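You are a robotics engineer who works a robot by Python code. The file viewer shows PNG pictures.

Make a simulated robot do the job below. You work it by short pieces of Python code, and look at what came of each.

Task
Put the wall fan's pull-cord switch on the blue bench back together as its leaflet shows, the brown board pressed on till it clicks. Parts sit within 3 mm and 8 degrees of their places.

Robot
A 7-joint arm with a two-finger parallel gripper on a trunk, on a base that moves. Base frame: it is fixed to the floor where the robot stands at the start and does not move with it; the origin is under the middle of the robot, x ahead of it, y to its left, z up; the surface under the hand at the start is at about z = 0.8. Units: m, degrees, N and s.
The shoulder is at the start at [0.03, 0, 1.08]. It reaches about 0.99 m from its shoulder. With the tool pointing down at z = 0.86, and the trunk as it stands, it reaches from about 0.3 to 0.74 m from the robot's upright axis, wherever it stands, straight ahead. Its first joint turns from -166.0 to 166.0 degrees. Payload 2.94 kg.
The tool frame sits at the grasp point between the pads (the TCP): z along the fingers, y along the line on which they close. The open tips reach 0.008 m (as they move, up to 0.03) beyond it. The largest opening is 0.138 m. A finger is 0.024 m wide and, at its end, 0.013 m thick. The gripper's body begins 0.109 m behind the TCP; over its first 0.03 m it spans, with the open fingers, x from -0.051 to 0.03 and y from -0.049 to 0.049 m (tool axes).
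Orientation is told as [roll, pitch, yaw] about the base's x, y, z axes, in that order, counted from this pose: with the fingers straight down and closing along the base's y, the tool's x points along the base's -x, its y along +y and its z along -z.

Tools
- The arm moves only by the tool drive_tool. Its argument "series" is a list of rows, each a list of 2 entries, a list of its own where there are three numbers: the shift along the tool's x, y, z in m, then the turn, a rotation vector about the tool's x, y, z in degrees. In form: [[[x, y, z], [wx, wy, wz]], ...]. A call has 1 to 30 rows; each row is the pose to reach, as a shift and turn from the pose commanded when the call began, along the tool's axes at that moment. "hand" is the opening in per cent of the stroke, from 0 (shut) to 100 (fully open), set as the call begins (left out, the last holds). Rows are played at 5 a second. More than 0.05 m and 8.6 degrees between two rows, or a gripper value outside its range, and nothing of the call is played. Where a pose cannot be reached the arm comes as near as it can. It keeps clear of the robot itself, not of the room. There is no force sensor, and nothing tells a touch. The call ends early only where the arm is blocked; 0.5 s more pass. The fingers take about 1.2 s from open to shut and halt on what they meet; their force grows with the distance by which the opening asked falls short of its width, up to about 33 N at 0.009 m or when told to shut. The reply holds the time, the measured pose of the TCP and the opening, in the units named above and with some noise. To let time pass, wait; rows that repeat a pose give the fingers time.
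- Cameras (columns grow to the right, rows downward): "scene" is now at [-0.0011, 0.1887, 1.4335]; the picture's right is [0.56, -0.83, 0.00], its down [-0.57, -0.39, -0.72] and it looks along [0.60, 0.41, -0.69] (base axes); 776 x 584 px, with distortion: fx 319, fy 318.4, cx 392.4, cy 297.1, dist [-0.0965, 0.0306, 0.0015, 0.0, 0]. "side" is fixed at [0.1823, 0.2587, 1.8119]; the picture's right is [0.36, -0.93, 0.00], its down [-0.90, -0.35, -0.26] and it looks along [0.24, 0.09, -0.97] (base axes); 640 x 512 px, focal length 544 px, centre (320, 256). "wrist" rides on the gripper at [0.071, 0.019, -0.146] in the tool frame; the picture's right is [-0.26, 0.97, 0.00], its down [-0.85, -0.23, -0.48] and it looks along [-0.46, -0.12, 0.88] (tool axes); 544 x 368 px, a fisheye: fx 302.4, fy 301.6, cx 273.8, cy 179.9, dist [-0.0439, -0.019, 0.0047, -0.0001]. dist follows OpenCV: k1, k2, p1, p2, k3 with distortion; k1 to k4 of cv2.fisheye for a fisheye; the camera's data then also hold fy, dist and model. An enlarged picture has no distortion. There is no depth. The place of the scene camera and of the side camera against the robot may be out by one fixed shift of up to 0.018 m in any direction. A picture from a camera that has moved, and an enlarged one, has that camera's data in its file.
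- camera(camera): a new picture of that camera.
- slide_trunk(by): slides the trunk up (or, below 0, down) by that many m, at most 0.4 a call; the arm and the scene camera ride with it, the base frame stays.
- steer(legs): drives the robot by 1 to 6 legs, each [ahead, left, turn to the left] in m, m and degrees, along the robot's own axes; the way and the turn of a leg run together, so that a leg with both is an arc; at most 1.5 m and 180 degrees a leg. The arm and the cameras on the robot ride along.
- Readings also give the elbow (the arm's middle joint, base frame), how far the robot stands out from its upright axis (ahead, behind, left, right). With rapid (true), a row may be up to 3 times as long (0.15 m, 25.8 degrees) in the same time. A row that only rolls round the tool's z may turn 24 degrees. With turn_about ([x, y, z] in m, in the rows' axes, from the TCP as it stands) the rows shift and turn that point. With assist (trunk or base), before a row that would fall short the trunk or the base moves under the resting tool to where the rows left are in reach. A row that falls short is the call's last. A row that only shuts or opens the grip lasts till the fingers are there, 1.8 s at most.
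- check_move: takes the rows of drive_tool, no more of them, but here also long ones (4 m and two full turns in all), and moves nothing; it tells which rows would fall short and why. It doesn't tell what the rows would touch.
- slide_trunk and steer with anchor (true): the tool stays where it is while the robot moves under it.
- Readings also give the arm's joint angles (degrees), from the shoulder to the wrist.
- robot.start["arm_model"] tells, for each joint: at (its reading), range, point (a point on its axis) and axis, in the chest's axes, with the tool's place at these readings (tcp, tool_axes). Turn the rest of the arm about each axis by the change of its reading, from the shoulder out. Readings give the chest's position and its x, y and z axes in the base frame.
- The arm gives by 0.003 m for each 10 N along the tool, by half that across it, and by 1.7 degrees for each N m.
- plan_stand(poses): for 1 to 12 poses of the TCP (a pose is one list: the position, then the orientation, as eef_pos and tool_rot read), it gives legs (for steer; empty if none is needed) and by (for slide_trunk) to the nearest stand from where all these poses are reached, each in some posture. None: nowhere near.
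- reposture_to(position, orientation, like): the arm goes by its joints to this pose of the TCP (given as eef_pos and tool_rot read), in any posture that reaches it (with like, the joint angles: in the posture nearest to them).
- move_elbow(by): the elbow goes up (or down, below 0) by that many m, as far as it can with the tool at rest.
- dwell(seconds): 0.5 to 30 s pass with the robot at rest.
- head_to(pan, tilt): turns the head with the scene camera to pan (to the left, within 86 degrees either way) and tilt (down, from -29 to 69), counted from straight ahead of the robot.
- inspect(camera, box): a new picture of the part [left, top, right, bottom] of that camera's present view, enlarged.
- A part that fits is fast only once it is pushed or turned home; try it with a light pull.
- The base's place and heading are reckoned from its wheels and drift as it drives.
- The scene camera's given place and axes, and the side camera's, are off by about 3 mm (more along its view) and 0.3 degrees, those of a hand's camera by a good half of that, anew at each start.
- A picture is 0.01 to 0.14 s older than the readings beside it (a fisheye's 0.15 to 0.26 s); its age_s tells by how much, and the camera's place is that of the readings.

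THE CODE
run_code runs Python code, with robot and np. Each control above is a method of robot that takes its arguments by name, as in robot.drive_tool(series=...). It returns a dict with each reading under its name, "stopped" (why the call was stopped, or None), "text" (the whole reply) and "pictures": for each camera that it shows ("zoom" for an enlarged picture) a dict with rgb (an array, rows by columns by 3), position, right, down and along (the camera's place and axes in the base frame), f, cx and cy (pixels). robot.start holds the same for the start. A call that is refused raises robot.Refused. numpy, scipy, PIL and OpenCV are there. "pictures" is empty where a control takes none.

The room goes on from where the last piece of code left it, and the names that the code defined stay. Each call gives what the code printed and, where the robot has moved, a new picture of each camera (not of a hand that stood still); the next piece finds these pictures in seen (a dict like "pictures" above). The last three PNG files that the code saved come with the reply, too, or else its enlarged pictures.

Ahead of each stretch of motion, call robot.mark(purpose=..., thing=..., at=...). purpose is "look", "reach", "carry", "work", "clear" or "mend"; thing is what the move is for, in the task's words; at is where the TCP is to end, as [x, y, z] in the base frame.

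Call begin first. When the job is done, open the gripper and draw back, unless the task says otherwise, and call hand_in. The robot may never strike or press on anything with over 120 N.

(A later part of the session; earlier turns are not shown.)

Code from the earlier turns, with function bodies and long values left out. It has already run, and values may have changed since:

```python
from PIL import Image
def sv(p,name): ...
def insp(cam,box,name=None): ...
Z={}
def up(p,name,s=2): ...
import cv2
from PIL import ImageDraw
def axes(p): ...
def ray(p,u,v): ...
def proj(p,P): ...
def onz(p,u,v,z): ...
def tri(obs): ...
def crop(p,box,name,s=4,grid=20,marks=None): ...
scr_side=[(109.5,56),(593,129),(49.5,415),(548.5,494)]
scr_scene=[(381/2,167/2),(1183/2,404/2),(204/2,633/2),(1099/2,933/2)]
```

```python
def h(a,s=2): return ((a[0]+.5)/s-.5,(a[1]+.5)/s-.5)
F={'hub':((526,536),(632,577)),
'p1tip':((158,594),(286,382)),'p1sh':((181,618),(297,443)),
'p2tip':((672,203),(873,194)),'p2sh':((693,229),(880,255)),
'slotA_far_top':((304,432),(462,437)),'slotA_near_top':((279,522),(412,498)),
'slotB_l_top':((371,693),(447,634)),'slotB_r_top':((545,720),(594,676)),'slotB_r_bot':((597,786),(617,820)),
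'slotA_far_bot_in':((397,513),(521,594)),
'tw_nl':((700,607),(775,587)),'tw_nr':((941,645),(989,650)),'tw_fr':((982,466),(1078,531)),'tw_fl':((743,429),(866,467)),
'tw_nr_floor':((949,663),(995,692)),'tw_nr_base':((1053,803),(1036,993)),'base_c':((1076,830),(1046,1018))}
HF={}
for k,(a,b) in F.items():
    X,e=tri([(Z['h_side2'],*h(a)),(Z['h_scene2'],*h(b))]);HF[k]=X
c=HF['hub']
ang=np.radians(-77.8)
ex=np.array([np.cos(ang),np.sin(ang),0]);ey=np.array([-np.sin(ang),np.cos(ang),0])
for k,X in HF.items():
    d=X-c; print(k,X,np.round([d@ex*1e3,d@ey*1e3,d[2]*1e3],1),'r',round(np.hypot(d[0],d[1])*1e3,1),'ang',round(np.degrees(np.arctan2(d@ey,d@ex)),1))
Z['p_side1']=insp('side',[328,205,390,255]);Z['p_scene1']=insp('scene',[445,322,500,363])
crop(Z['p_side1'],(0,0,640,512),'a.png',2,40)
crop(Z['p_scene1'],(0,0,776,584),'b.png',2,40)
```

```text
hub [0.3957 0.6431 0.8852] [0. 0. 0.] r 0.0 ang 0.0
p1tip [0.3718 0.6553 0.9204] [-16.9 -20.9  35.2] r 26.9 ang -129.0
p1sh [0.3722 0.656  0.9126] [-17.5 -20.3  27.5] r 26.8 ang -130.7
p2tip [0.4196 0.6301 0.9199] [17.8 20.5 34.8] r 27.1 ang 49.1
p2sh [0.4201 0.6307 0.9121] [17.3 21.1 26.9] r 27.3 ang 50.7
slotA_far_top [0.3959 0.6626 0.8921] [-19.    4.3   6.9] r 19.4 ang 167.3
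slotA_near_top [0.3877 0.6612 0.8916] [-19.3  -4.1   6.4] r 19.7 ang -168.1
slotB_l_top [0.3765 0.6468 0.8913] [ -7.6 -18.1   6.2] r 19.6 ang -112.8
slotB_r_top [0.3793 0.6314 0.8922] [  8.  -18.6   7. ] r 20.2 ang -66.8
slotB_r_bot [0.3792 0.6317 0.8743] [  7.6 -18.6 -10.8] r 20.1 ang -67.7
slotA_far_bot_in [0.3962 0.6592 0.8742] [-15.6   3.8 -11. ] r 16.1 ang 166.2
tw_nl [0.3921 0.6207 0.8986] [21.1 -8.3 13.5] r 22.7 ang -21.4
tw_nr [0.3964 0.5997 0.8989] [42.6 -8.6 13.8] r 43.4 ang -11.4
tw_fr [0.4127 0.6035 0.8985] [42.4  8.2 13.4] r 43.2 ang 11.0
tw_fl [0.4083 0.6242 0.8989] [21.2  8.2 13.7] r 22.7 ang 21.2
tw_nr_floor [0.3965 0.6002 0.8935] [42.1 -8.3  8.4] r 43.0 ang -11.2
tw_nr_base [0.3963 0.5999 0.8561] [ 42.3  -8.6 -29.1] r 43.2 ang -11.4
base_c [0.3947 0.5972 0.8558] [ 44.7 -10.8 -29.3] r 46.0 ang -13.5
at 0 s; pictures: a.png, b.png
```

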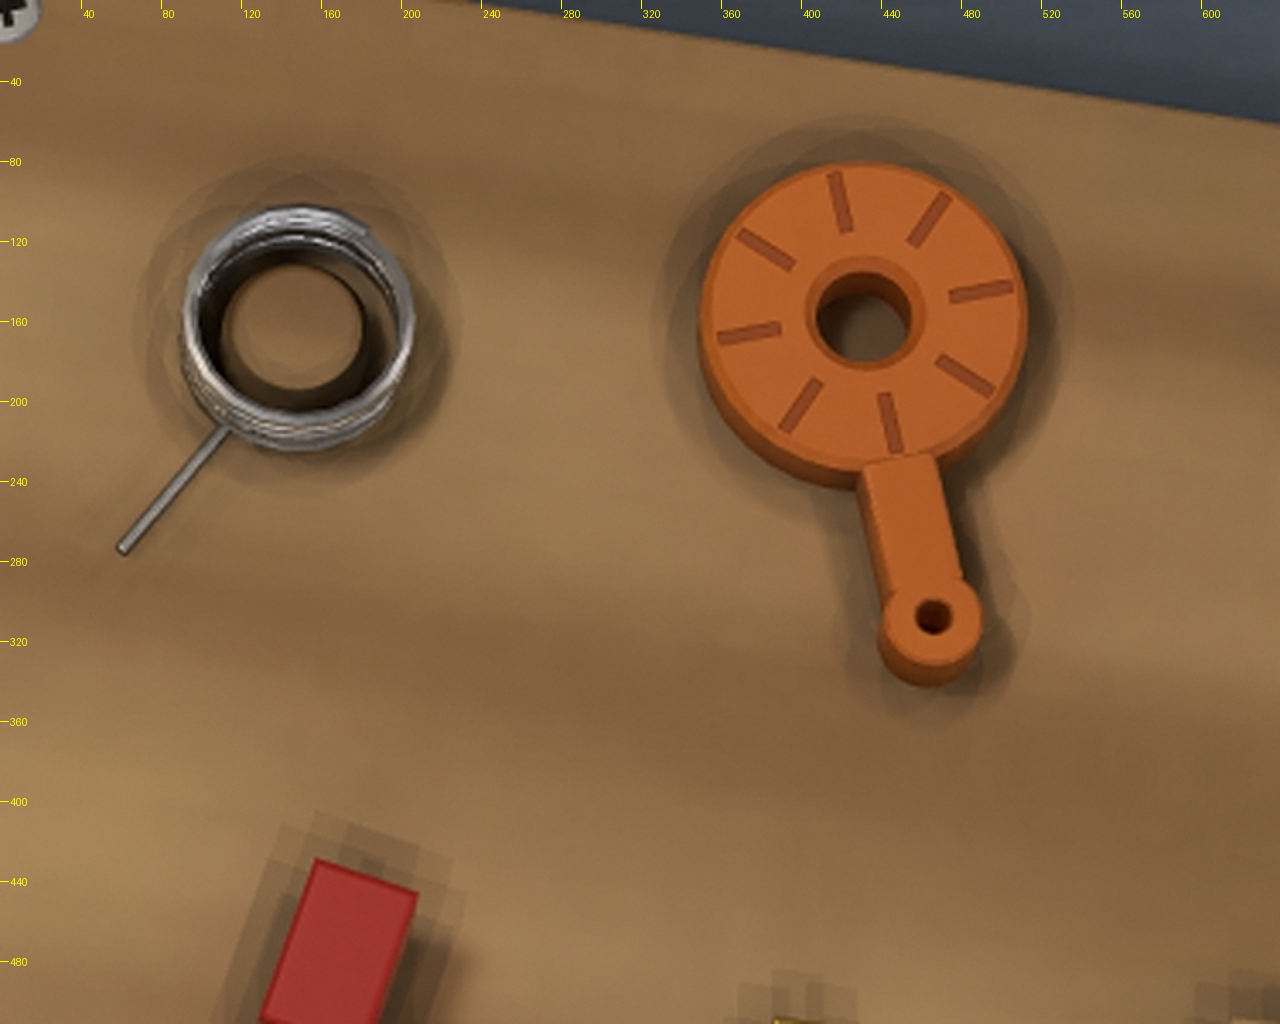

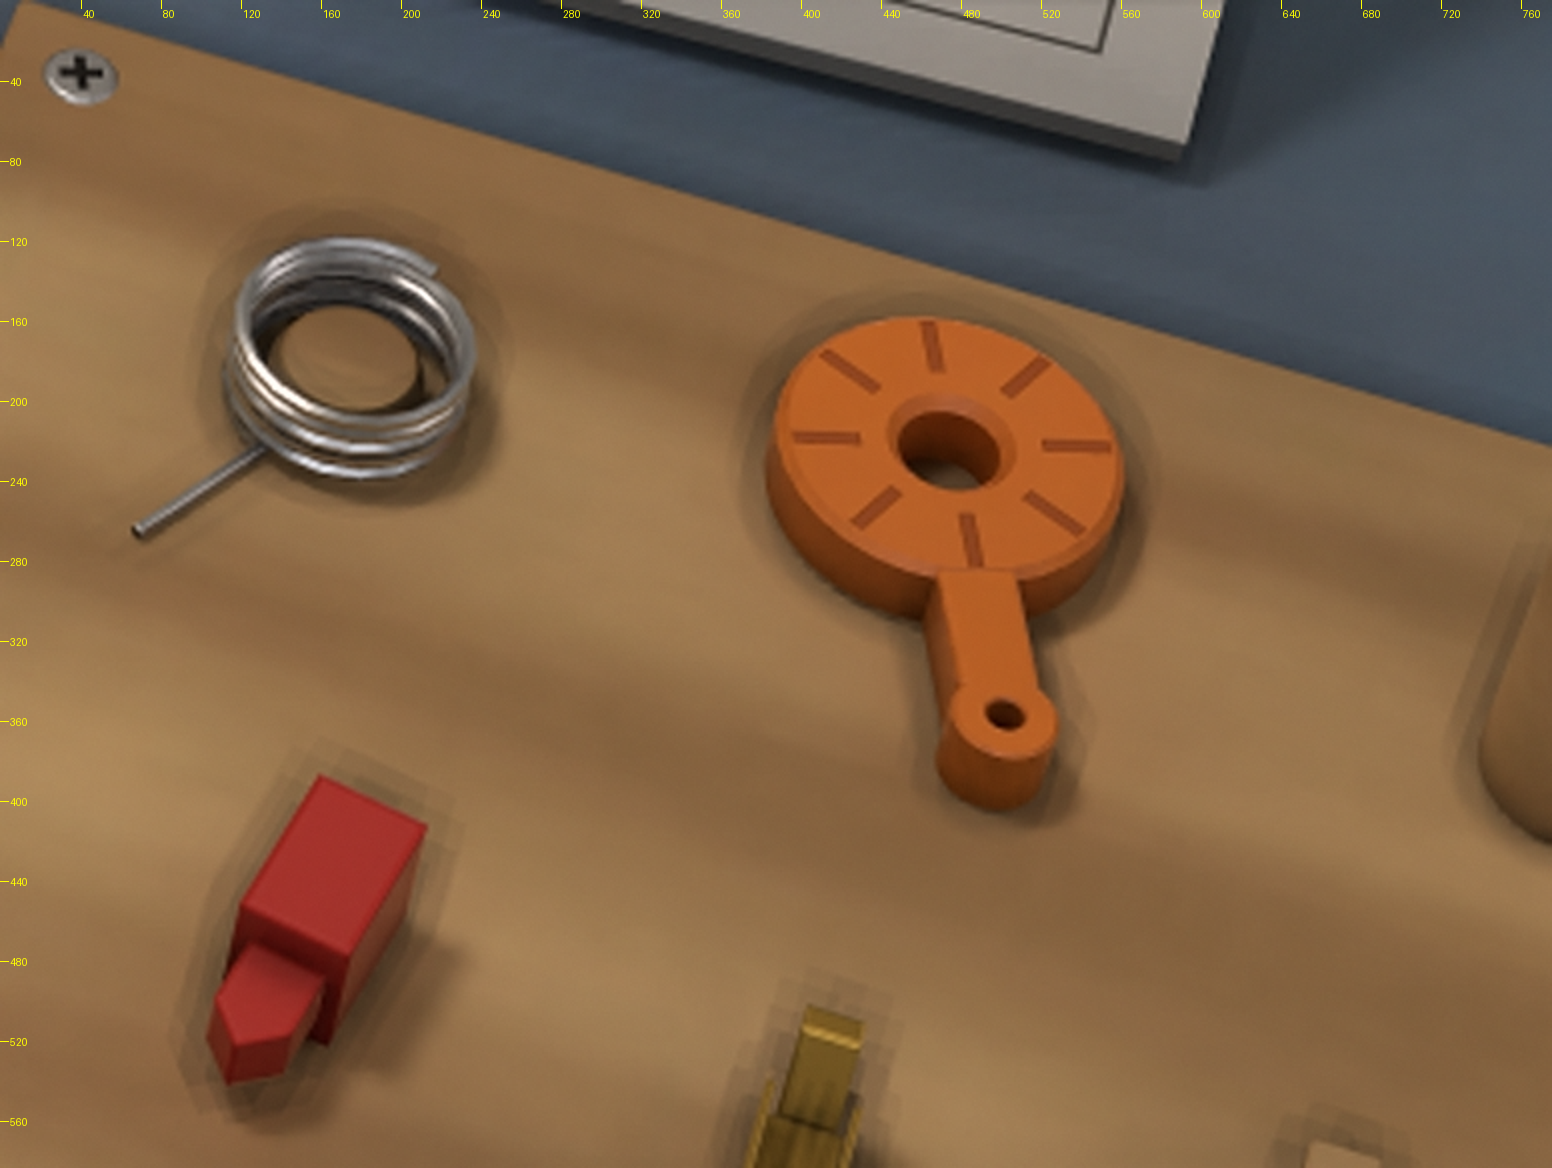

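```python
Z['p_side2']=insp('side',[330,238,382,280]);Z['p_scene2']=insp('scene',[445,344,490,378])
crop(Z['p_side2'],(0,0,640,512),'a.png',2,40)
crop(Z['p_scene2'],(0,0,776,584),'b.png',2,40)
```

```text
at 0 s; pictures: a.png, b.png
```

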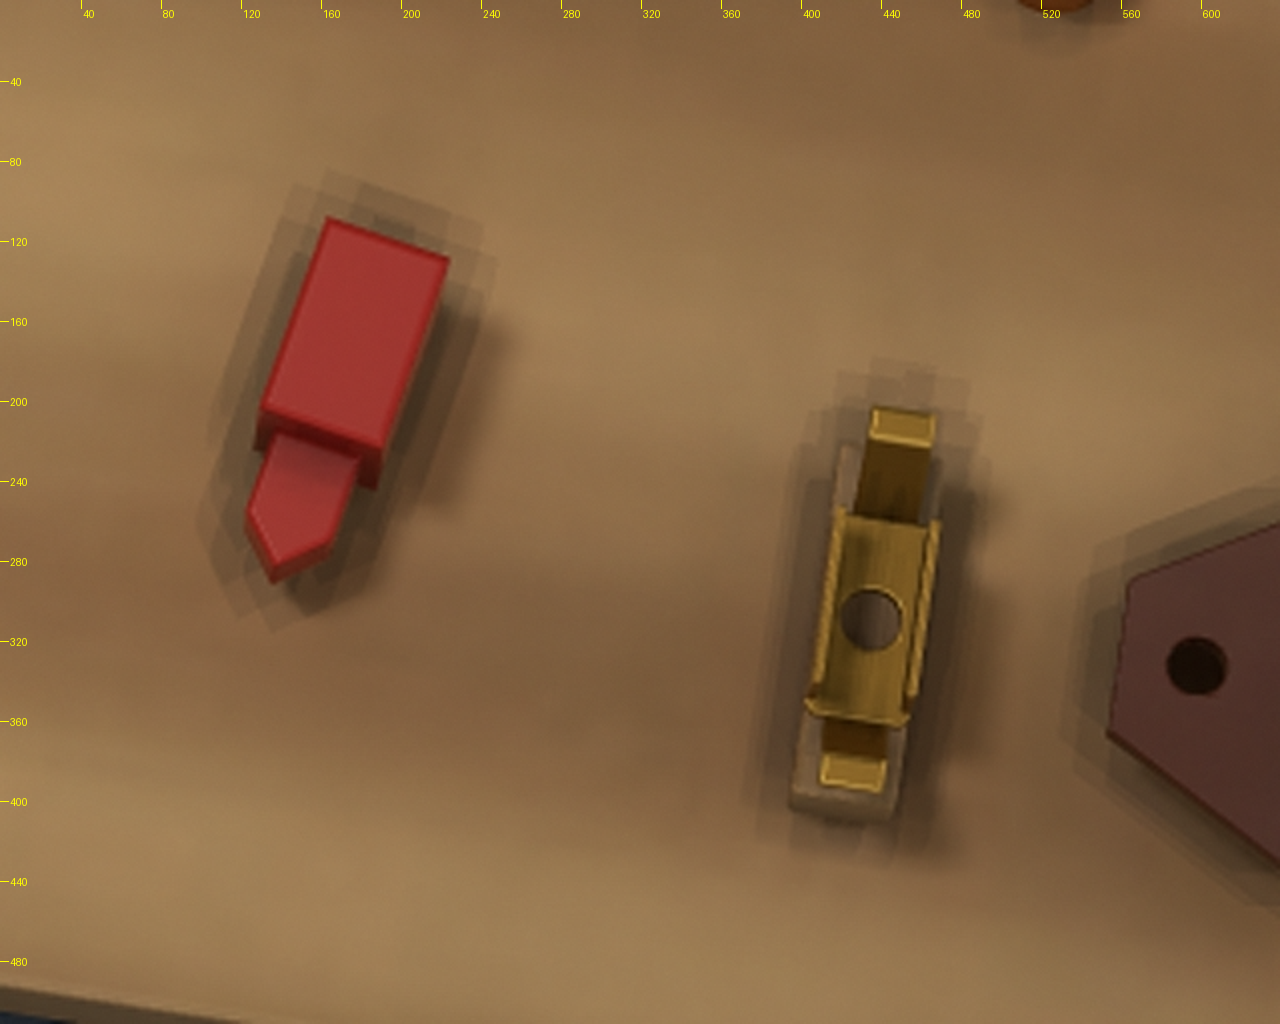

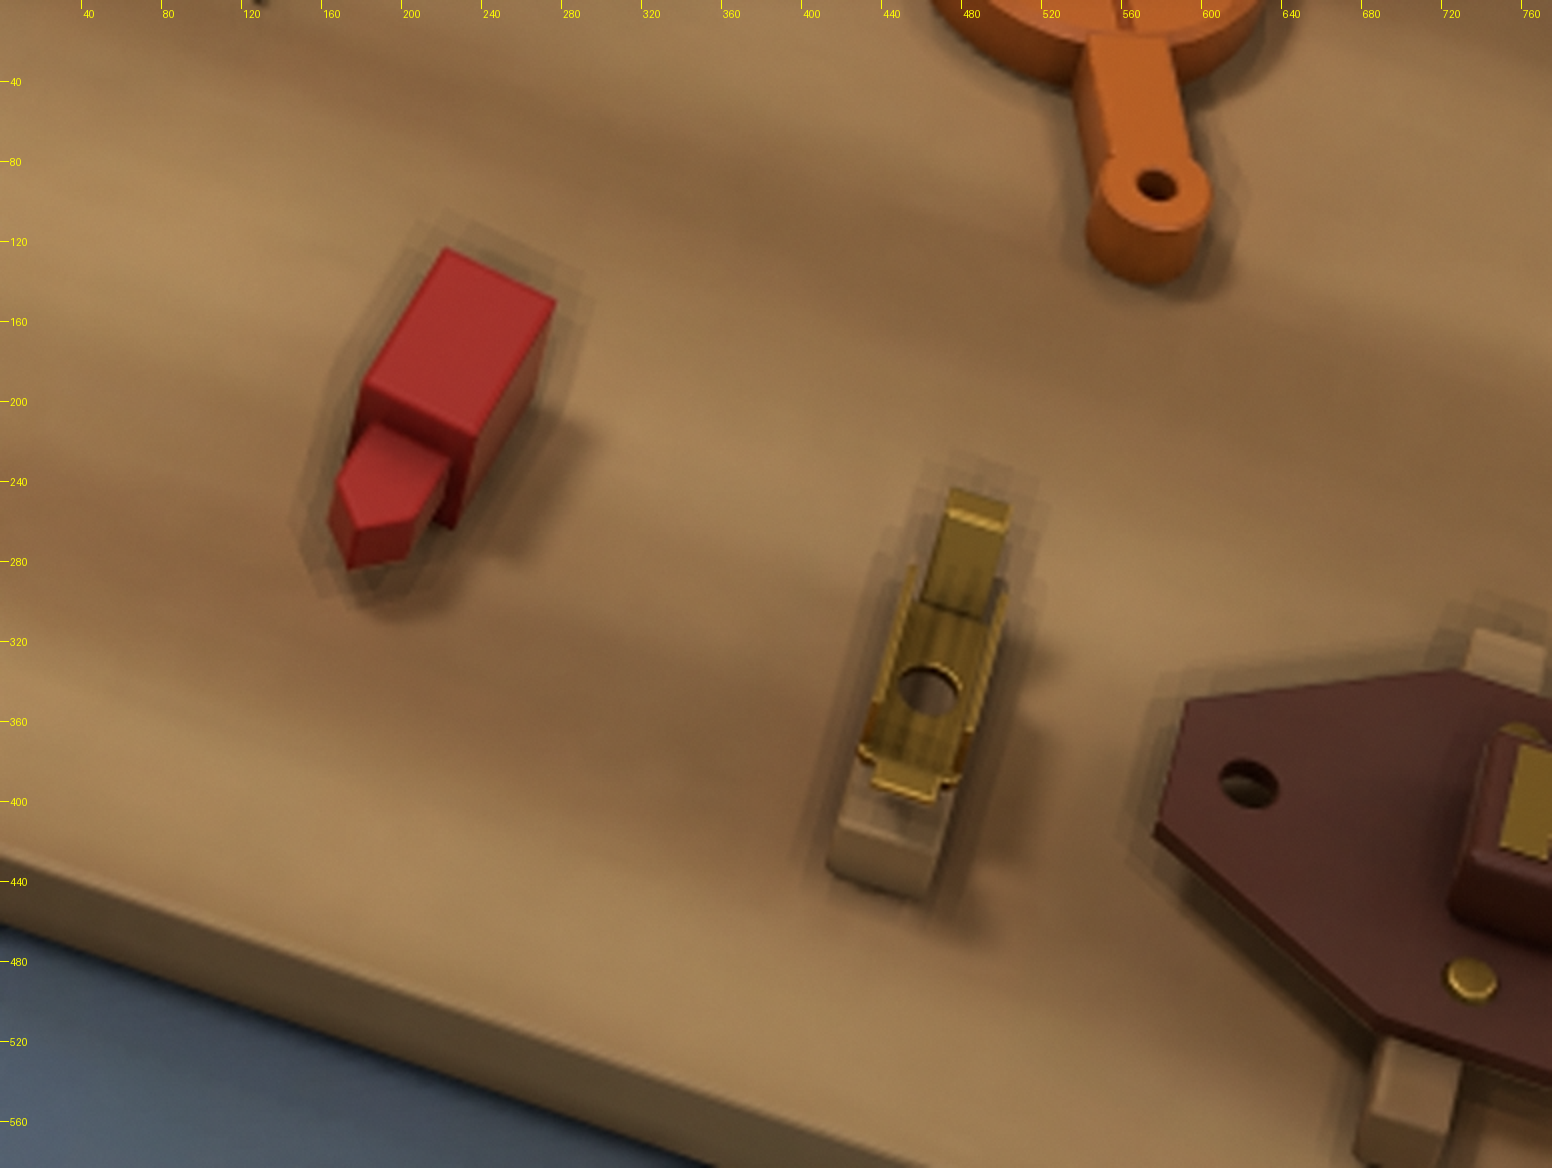

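```python
Z['p_side3']=insp('side',[370,250,418,288]);Z['p_scene3']=insp('scene',[474,356,516,388])
Z['p_side4']=insp('side',[380,206,424,241]);Z['p_scene4']=insp('scene',[484,324,526,356])
def pair(a,b,name):
    A=crop(a,(0,0,a['rgb'].shape[1],a['rgb'].shape[0]),None,1,40);B=crop(b,(0,0,b['rgb'].shape[1],b['rgb'].shape[0]),None,1,40)
    im=Image.new('RGB',(A.width+B.width,max(A.height,B.height)));im.paste(A,(0,0));im.paste(B,(A.width,0));im.save(name)
pair(Z['p_side3'],Z['p_scene3'],'a.png');pair(Z['p_side4'],Z['p_scene4'],'b.png')
```

```text
at 0 s; pictures: a.png, b.png
```

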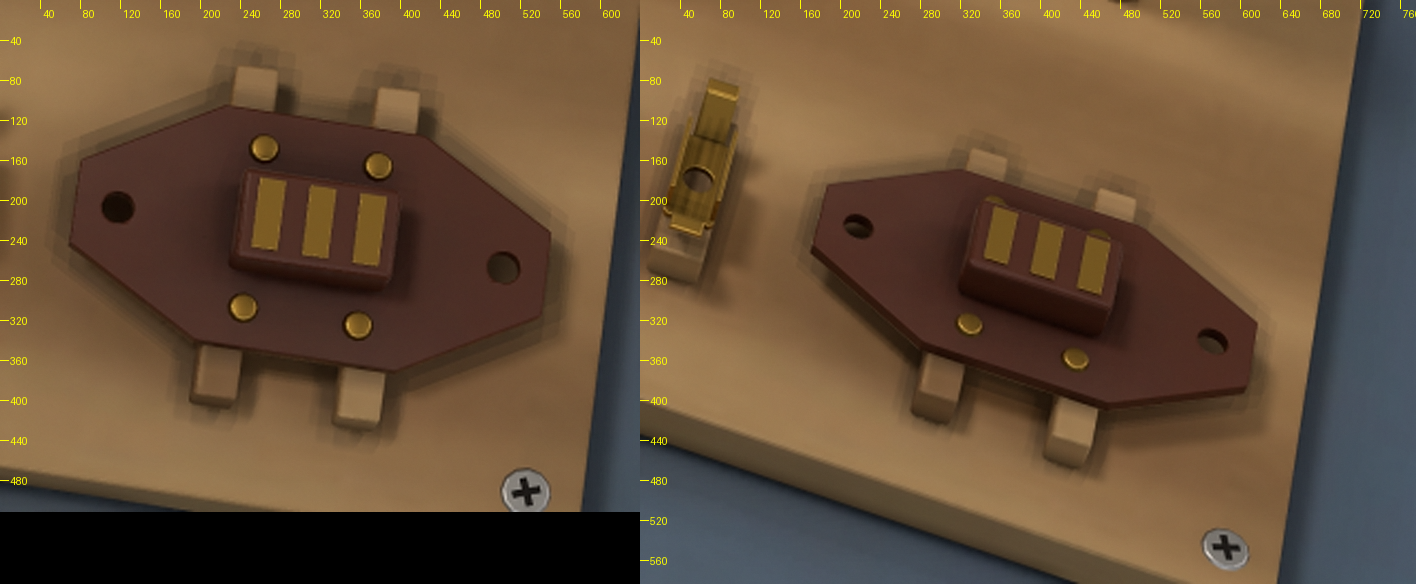

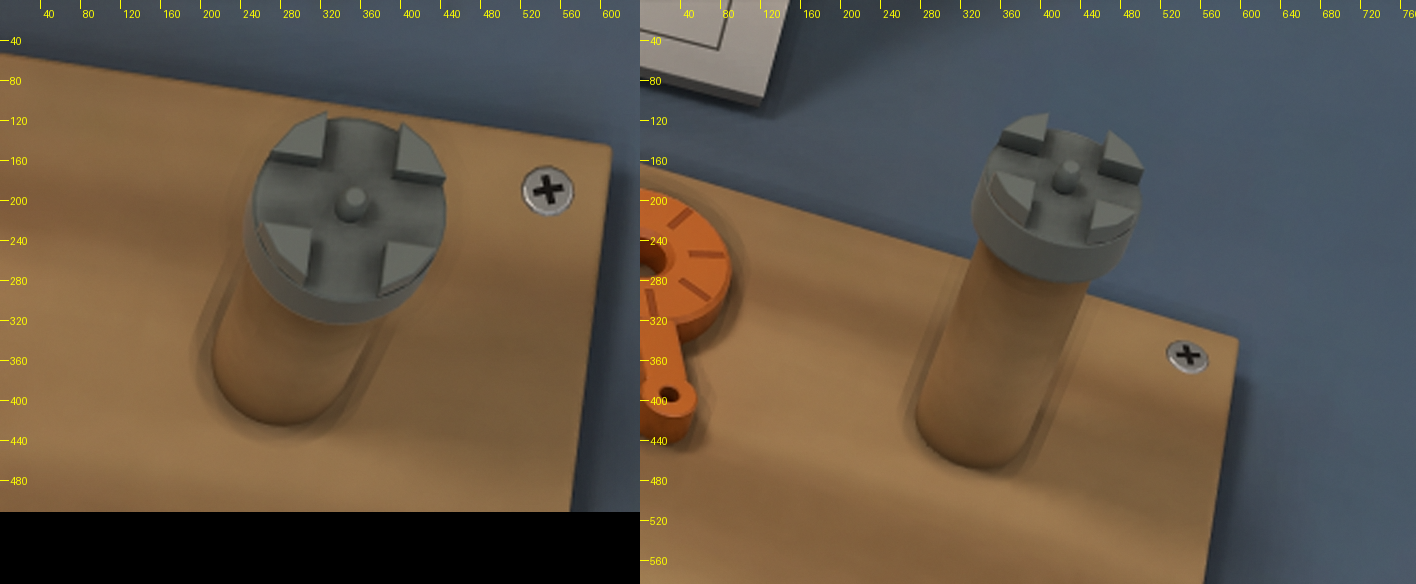

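```python
OB={}  # name -> list of (pic,u,v)
for k,(a,b) in F.items(): OB[k]=[(Z['h_side2'],*h(a)),(Z['h_scene2'],*h(b))]
for i,(a,b) in enumerate(zip(scr_side,scr_scene)): OB['scr%d'%i]=[(Z['ps'],*a),(Z['sp'],*h((b[0]*2,b[1]*2)))]
def add(n,a,b,k,s=2,off=0):
    OB[n]=[(Z['p_side%d'%k],*h(a,s)),(Z['p_scene%d'%k],*h((b[0]-off,b[1]),s))]
add('sp_top',(299,313),(354,332),1);add('sp_leg',(122,549),(138,531),1);add('sp_leg0',(226,430),(264,451),1);add('sp_peg',(294,327),(346,359),1)
add('lv_c',(865,315),(951,441),1);add('lv_h',(933,616),(1005,714),1);add('lv_a1',(863,466),(937,571),1);add('lv_a2',(934,453),(1016,572),1)
add('pw_bl',(327,217),(445,248),2);add('pw_br',(450,258),(556,300),2);add('pw_fl',(263,405),(364,381),2);add('pw_fr',(384,449),(476,435),2);add('pw_fr_b',(376,488),(454,529),2)
add('pw_tip',(277,567),(361,526),2);add('pw_tip_b',(273,584),(348,569),2)
add('ct_h',(872,619),(930,689),2);add('ct_fl',(873,407),(951,488),2);add('ct_fr',(936,413),(1010,503),2);add('ct_nl',(820,783),(872,786),2);add('ct_nr',(881,792),(935,801),2)
add('ct_wall_fr',(936,521),(1004,594),2);add('ct_wall_nr',(912,695),(970,731),2);add('ct_wall_fl',(841,508),(913,566),2);add('ct_wall_nl',(817,683),(878,701),2)
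add('bd_h1',(118,207),(858,226),3,1,640);add('bd_h2',(503,267),(1212,341),3,1,640)
add('bd_c1',(227,105),(960,169),3,1,640);add('bd_c2',(426,136),(1142,226),3,1,640);add('bd_c3',(195,340),(921,342),3,1,640);add('bd_c4',(397,371),(1109,403),3,1,640)
add('bd_s1',(260,177),(994,207),3,1,640);add('bd_s2',(378,266),(1101,295),3,1,640);add('bd_s3',(387,196),(1110,240),3,1,640);add('bd_s4',(251,247),(984,259),3,1,640)
add('bd_r1',(243,307),(970,323),3,1,640);add('bd_r2',(358,324),(1076,358),3,1,640)
add('rt_pin',(355,197),(1071,167),4,1,640);add('rt_a',(321,157),(1041,141),4,1,640);add('rt_b',(398,172),(1105,162),4,1,640);add('rt_c',(311,230),(1033,185),4,1,640);add('rt_d',(388,243),(1097,205),4,1,640)
add('rt_b2',(446,179),(1143,171),4,1,640);add('rt_b2b',(444,187),(1141,183),4,1,640)
PF={}
for k,o in OB.items():
    X,e=tri(o);PF[k]=X
    if k not in F: print(k,X,np.round([X@ex*1e3,X@ey*1e3],1),e[0])
```

```text
scr0 [0.5309 0.3772 0.8171] [-256.5  598.6] 0.31
scr1 [0.5678 0.2066 0.8155] [-81.9 598.7] 0.94
scr2 [0.3989 0.3492 0.819 ] [-257.   463.7] 0.38
scr3 [0.435  0.179  0.8182] [-83.1 463. ] 1.05
sp_top [0.5095 0.3399 0.8259] [-224.6  569.8] 0.43
sp_leg [0.4844 0.3477 0.8181] [-237.5  546.9] 0.34
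sp_leg0 [0.4989 0.3427 0.8181] [-229.5  560. ] 0.21
sp_peg [0.5093 0.3401 0.8222] [-224.8  569.6] 0.36
lv_c [0.5286 0.2908 0.825 ] [-172.5  578.1] 0.55
lv_h [0.5034 0.275  0.8245] [-162.4  550.1] 0.57
lv_a1 [0.5148 0.286  0.8244] [-170.8  563.6] 0.61
lv_a2 [0.5183 0.2803 0.8248] [-164.4  565.8] 0.58
pw_bl [0.459  0.3196 0.8313] [-215.4  516.2] 0.43
pw_br [0.4593 0.3098 0.8314] [-205.7  514.4] 0.54
pw_fl [0.4431 0.319  0.8317] [-218.2  500.5] 0.52
pw_fr [0.4431 0.3092 0.8321] [-208.5  498.4] 0.54
pw_fr_b [0.4435 0.3093 0.8188] [-208.6  498.8] 0.5
pw_tip [0.4323 0.3136 0.8289] [-215.2  488.8] 0.44
pw_tip_b [0.4325 0.3138 0.8226] [-215.4  489. ] 0.52
ct_h [0.4455 0.27   0.8262] [-169.8  492.5] 0.66
ct_fl [0.4596 0.2756 0.8322] [-172.2  507.5] 0.66
ct_fr [0.4609 0.271  0.8323] [-167.5  507.7] 0.76
ct_nl [0.4304 0.2693 0.832 ] [-172.2  477.6] 0.67
ct_nr [0.4312 0.2646 0.8329] [-167.5  477.4] 0.6
ct_wall_fr [0.4531 0.268  0.8316] [-166.2  499.5] 0.69
ct_wall_nr [0.4395 0.2651 0.8319] [-166.2  485.6] 0.66
ct_wall_fl [0.4514 0.2751 0.8317] [-173.5  499.3] 0.63
ct_wall_nl [0.4376 0.2721 0.8324] [-173.5  485.2] 0.62
bd_h1 [0.4507 0.2456 0.8271] [-144.8  492.4] 0.8
bd_h2 [0.4621 0.1928 0.8265] [-90.8 492.4] 0.96
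bd_c1 [0.4703 0.2364 0.8263] [-131.7  509.6] 0.91
bd_c2 [0.4761 0.2089 0.8265] [-103.6  509.5] 0.94
bd_c3 [0.4365 0.2294 0.827 ] [-132.   475.2] 0.97
bd_c4 [0.4425 0.2019 0.8269] [-103.8  475.2] 1.05
bd_s1 [0.4596 0.2288 0.8354] [-126.5  497.6] 0.81
bd_s2 [0.4534 0.2095 0.8357] [-108.9  487.4] 0.86
bd_s3 [0.463  0.2117 0.8365] [-109.1  497.3] 0.96
bd_s4 [0.4497 0.2266 0.8355] [-126.5  487.4] 0.77
bd_r1 [0.4432 0.2246 0.828 ] [-125.9  480.7] 0.79
bd_r2 [0.4468 0.2089 0.8274] [-109.8  480.9] 0.87
rt_pin [0.5324 0.2319 0.8826] [-114.2  569.4] 0.72
rt_a [0.5363 0.2376 0.8813] [-118.9  574.4] 0.87
rt_b [0.538  0.2279 0.8809] [-109.1  574. ] 0.73
rt_c [0.5269 0.2356 0.8811] [-119.   564.7] 0.8
rt_d [0.5289 0.2261 0.8808] [-109.2  564.7] 0.69
rt_b2 [0.5391 0.2222 0.8815] [-103.3  573.9] 0.85
rt_b2b [0.539  0.2219 0.8788] [-103.   573.7] 0.75
at 0 s; pictures: none, as the robot has not moved
```

```python
S0=robot.start['pictures']
Z['f_scene']=insp('scene',[615,240,745,338]); Z['f_side']=insp('side',[520,225,626,310])
pair(Z['f_side'],Z['f_scene'],'a.png')
Z['f_w1']=insp('wrist',[60,160,240,340]);Z['f_w2']=insp('wrist',[350,100,530,290])
pair(Z['f_w1'],Z['f_w2'],'b.png')
def B(X): return np.round([X@ex*1e3,X@ey*1e3,X[2]*1e3],1)
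for n,a,b in [('lf_tl',(141.5,19.5),(357,183)),('lf_tr',(406,46),(518,209)),('lf_br',(381,196),(488,327)),('bench_fr',(440,325),(531,428)),('bench_fl',(67,263),(255,327))]:
    X,e=tri([(S0['side'],*a),(S0['scene'],*b)]);print(n,X,B(X),e)
print(B(HF['hub']))
r=robot.camera(camera='wrist');print(r.keys(),r['text'])
```

```text
lf_tl [0.6283 0.7339 1.073 ] [-584.5  769.2 1073. ] [1.34, 1.34]
lf_tr [0.7325 0.3264 1.074 ] [-164.2  784.9 1074. ] [0.61, 0.61]
lf_br [0.5902 0.2881 0.8074] [-156.9  637.8  807.4] [0.48, 0.48]
bench_fr [0.3927 0.1027 0.7916] [-17.4 405.5 791.6] [3.92, 3.92]
bench_fl [0.248  0.804  0.7984] [-733.4  412.3  798.4] [1.14, 1.14]
[-545.   522.7  885.2]
dict_keys(['stopped', 'text', 'taken', 'pictures']) taken
at 0 s; pictures: a.png, b.png
```

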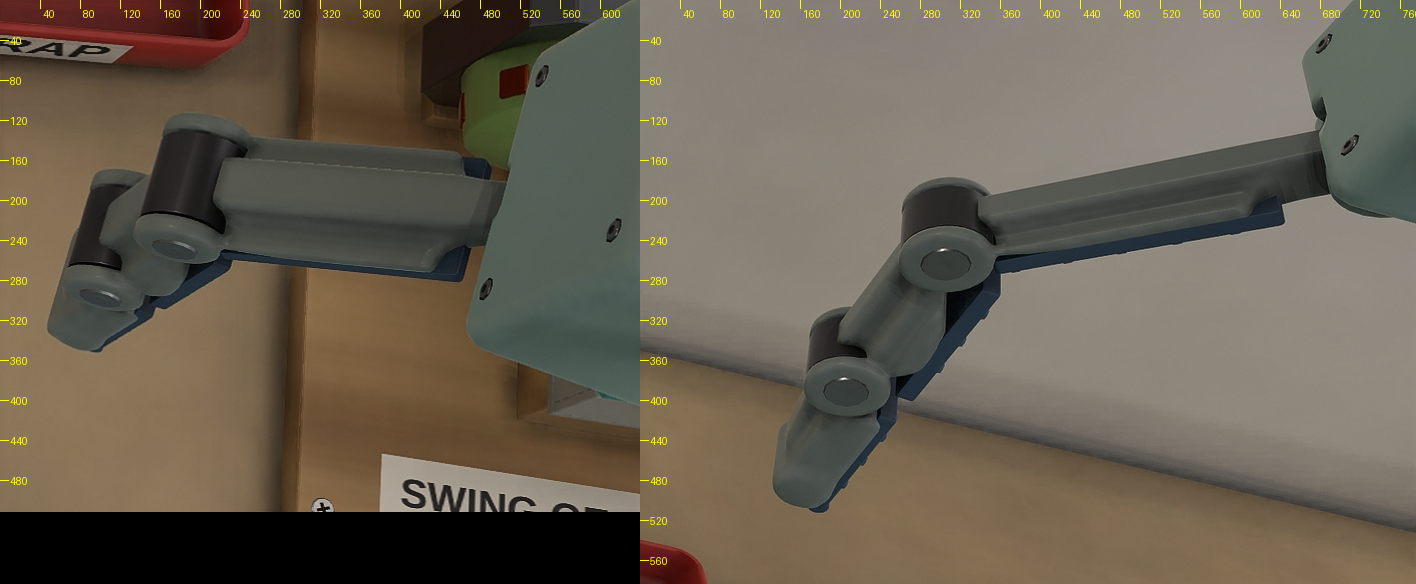

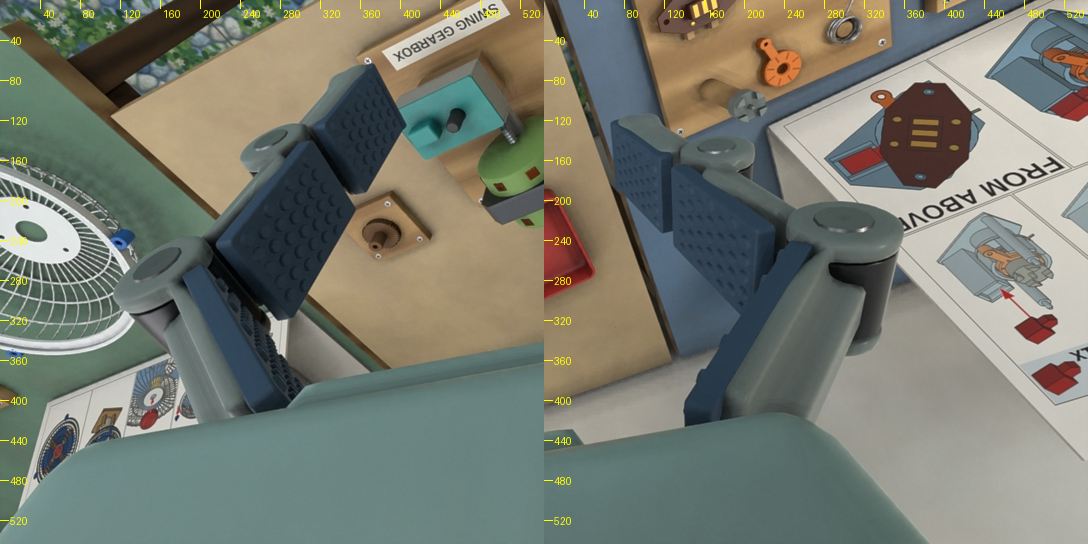

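```python
for i in range(5):
    p=robot.camera(camera='wrist')['pictures']['wrist'];print(p['position'],p['right'],p['along'],p['age_s'])
for i in range(3):
    p=robot.camera(camera='scene')['pictures']['scene'];print(p['position'],p['right'],p['along'])
for uv in [(160,412),(210,382),(325,435),(465,497),(485,505)]: print(uv,onz(S0['scene'],*uv,0), B(onz(S0['scene'],*uv,0)))
print(onz(S0['scene'],55,297,0.8))
print(robot.plan_stand(poses=[[0.396,0.643,0.92,0,0,-65],[0.51,0.34,0.85,0,0,0],[0.53,0.23,0.9,0,0,-65],[0.456,0.22,0.86,0,0,-78]])['text'])
print([a for a in dir(robot) if not a.startswith('_')])
```

```text
[0.3604 0.007  1.2605] [0.2627 0.9649 0.001 ] [ 0.4594 -0.1242 -0.8795] 0.209
[0.3604 0.007  1.2605] [0.2627 0.9649 0.001 ] [ 0.4594 -0.1242 -0.8795] 0.209
[0.3604 0.007  1.2605] [0.2627 0.9649 0.001 ] [ 0.4594 -0.1242 -0.8795] 0.209
[0.3604 0.007  1.2605] [0.2627 0.9649 0.001 ] [ 0.4594 -0.1242 -0.8795] 0.209
[0.3604 0.007  1.2605] [0.2627 0.9649 0.001 ] [ 0.4594 -0.1242 -0.8795] 0.209
[-0.0011  0.1887  1.4335] [ 0.5624 -0.8268  0.    ] [ 0.5992  0.4076 -0.6891]
[-0.0011  0.1887  1.4335] [ 0.5624 -0.8268  0.    ] [ 0.5992  0.4076 -0.6891]
[-0.0011  0.1887  1.4335] [ 0.5624 -0.8268  0.    ] [ 0.5992  0.4076 -0.6891]
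(160, 412) [-0.0757  1.5213  0.    ] [-1502.9   247.5     0. ]
(210, 382) [0.1747 1.4638 0.    ] [-1393.8   480.1     0. ]
(325, 435) [0.3203 0.7778 0.    ] [-692.5  477.5    0. ]
(465, 497) [0.4446 0.1389 0.    ] [-41.8 463.9   0. ]
(485, 505) [0.4617 0.0592 0.    ] [ 39.7 463.8   0. ]
[-0.0395  1.4355  0.8   ]
legs: [[0.075, 0.15, 0.0]]
by: 0.0
['Refused', 'start']
at 0 s; pictures: scene, wrist, side
```

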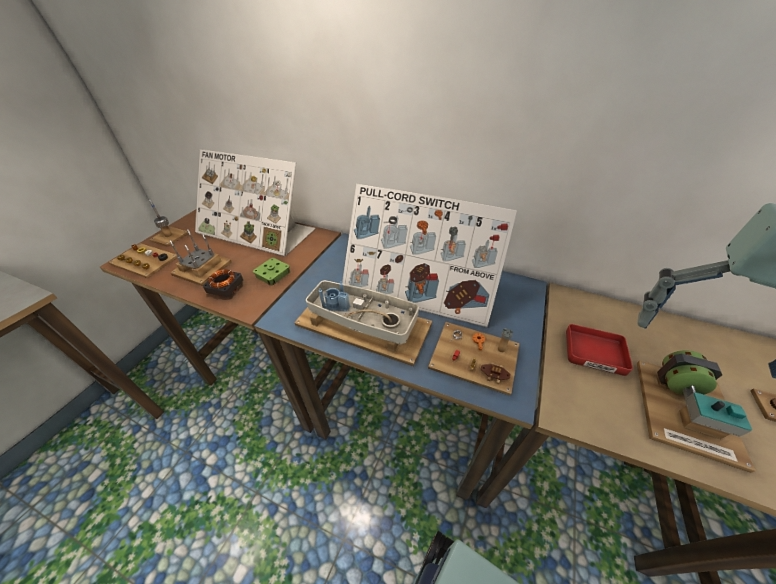

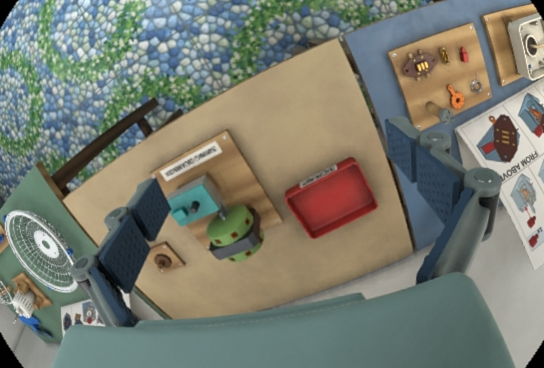

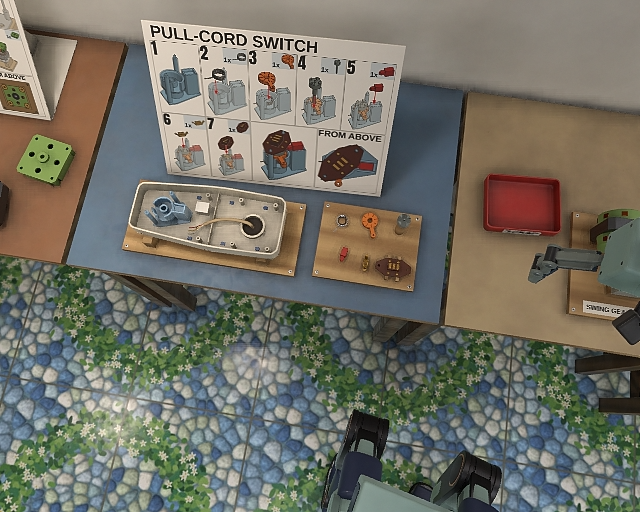

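```python
def show(r):
    print({k:r[k] for k in ['stopped','time','eef_pos','tool_rot','gripper_width','joint angles','elbow','robot x, y, heading','chest position'] if k in r})
tgt=-0.37*ex+0.035*ey
th=np.radians(12.2)
d=tgt[:2]-np.array([-0.0035,0.0004])
c_,s_=np.cos(-th/2),np.sin(-th/2)
leg=np.array([[c_,-s_],[s_,c_]])@d/np.sinc(th/2/np.pi)
print(tgt,leg)
robot.mark(purpose='reach',thing='spring',at=[0.51,0.34,0.85])
r=robot.steer(legs=[[float(leg[0]),float(leg[1]),12.2]]);show(r)
r=robot.head_to(pan=-15,tilt=50);print(r['text'])
R1=r
```

```text
[-0.044  0.369  0.   ] [-0.0011  0.3716]
{'stopped': None, 'time': 3.9, 'eef_pos': [0.3831, 0.4582, 1.1146], 'tool_rot': [-0.1, 0.0, 12.6], 'gripper_width': 0.1381, 'joint angles': [-8.4, 3.3, -10.5, 100.7, 0.6, 76.1, -2.2], 'elbow': [0.0379, 0.3963, 1.439], 'robot x, y, heading': [-0.0427, 0.374, 12.6], 'chest position': [-0.0411, 0.3749, 1.0795]}
time: 5.5
eef_pos: [0.383, 0.4586, 1.1145]
tool_rot: [-0.1, 0.0, 12.6]
gripper_width: 0.1381
joint angles: [-8.4, 3.3, -10.5, 100.7, 0.6, 76.1, -2.2]
elbow: [0.0418, 0.3954, 1.4363]
trunk travel left (down, up): [-0.3, 0.154]
robot x, y, heading: [-0.0427, 0.3742, 12.6]
stands out: [0.483, 0.283, 0.283, 0.283]
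chest position: [-0.0411, 0.3753, 1.0795]
chest axes: [[0.9761, 0.2173, 0.0], [-0.2173, 0.9761, 0.0], [0.0, 0.0, 1.0]]
head pan, tilt: [-15.1, 50.1]
at 5 s; pictures: scene, wrist, side
```

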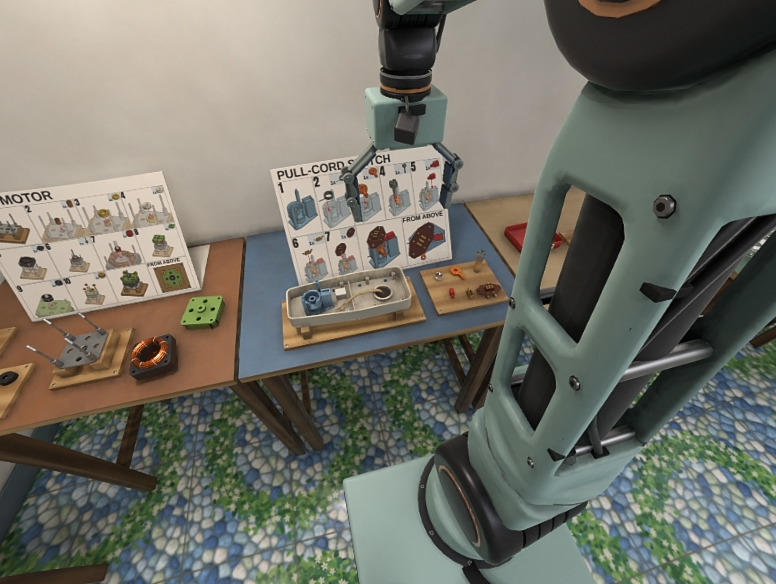

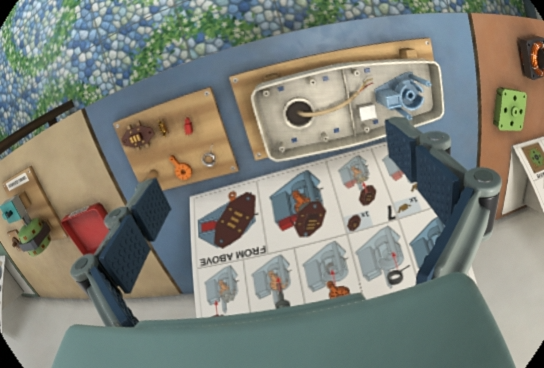

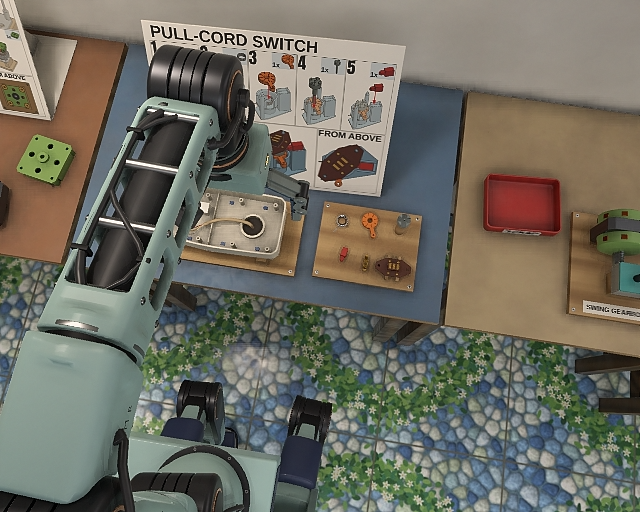

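```python
cur=dict(seen)
def zoomat(cam,P,half=45,full=None):
    full=full or robot.camera(camera=cam)['pictures'][cam]
    u,v=proj(full,P);H_,W_=full['rgb'].shape[:2]
    hv=half if cam=='wrist' else half*H_/W_
    l=int(np.clip(u-half,0,W_-2*half));t=int(np.clip(v-hv,0,H_-2*hv))
    return insp(cam,[l,t,int(l+2*half),int(t+2*hv)])
def sample(p,P):
    sh=P.shape[:-1];uv=proj(p,P.reshape(-1,3)).astype(np.float32)
    if len(sh)==1: sh=(1,)+sh
    return cv2.remap(p['rgb'],uv[:,0].reshape(sh),uv[:,1].reshape(sh),cv2.INTER_CUBIC)
def ortho(p,c,half=0.02,res=12,ax=None,grid=5,circles=(),lines=(),gain=1.0):
    a1,a2=ax if ax is not None else (ex,ey)
    n=int(half*1000*res)
    g=np.arange(-n,n+1)/res/1000
    P=np.array(c)[None,None]+g[None,:,None]*a1-g[:,None,None]*a2
    a=np.clip(sample(p,P).astype(float)*gain,0,255).astype(np.uint8)
    im=Image.fromarray(a);d=ImageDraw.Draw(im)
    if grid:
        m=int(half*1000//grid)
        for i in range(-m,m+1):
            for j in range(-m,m+1):
                x=n+i*grid*res;y=n-j*grid*res
                k=4 if (i==0 and j==0) else 1
                d.line([(x-k,y),(x+k,y)],fill=(0,255,0));d.line([(x,y-k),(x,y+k)],fill=(0,255,0))
    for (x,y,r_) in circles:
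        d.ellipse([n+(x-r_)*res,n-(y+r_)*res,n+(x+r_)*res,n-(y-r_)*res],outline=(255,0,255))
    for L in lines:
        d.line([(n+x*res,n-y*res) for x,y in L],fill=(255,0,255))
    return im
def mont(ims,name,cols=4,labels=None):
    w=max(i.width for i in ims);hh=max(i.height for i in ims);rows=(len(ims)+cols-1)//cols
    M=Image.new('RGB',(w*min(cols,len(ims)),hh*rows))
    for k,i in enumerate(ims):
        M.paste(i,((k%cols)*w,(k//cols)*hh))
        if labels: ImageDraw.Draw(M).text(((k%cols)*w+3,(k//cols)*hh+3),str(labels[k]),fill=(255,255,0))
    M.save(name)
# housing board screws from start pictures
Z['hb_side']=insp('side',[115,170,310,290])
W1={}
for k in ['scr0','scr1','scr2','scr3','hub','lv_c']:
    W1[k]=zoomat('wrist',PF[k],45,cur['wrist'])
SC1={k:zoomat('scene',PF[k],64,cur['scene']) for k in ['hub','lv_c']}
ims=[ortho(W1[k],PF[k],0.025,7) for k in W1]+[ortho(SC1[k],PF[k],0.025,7) for k in SC1]
mont(ims,'a.png',4,list(W1)+list(SC1))
pair(SC1['hub'],SC1['lv_c'],'b.png');pair(W1['hub'],W1['lv_c'],'c.png')
print({a:b for a,b in SC1['hub'].items() if a!='rgb'});print({a:b for a,b in W1['hub'].items() if a!='rgb'})
```

```text
{'position': array([-0.0608,  0.4854,  1.423 ]), 'right': array([-0.044, -0.999,  0.   ]), 'down': array([-0.7661,  0.0337, -0.6418]), 'along': array([ 0.6412, -0.0282, -0.7669]), 'f': 1886.0, 'cx': 872.8, 'cy': 293.1, 'age_s': 0.03}
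{'position': array([0.3074, 0.4621, 1.259 ]), 'right': array([0.0453, 0.9989, 0.0021]), 'down': array([ 0.8781, -0.0408,  0.4767]), 'along': array([ 0.4763, -0.0198, -0.8791]), 'f': 1204.6, 'cx': -374.0, 'cy': 663.1, 'age_s': 0.214}
at 5 s; pictures: a.png, b.png, c.png
```

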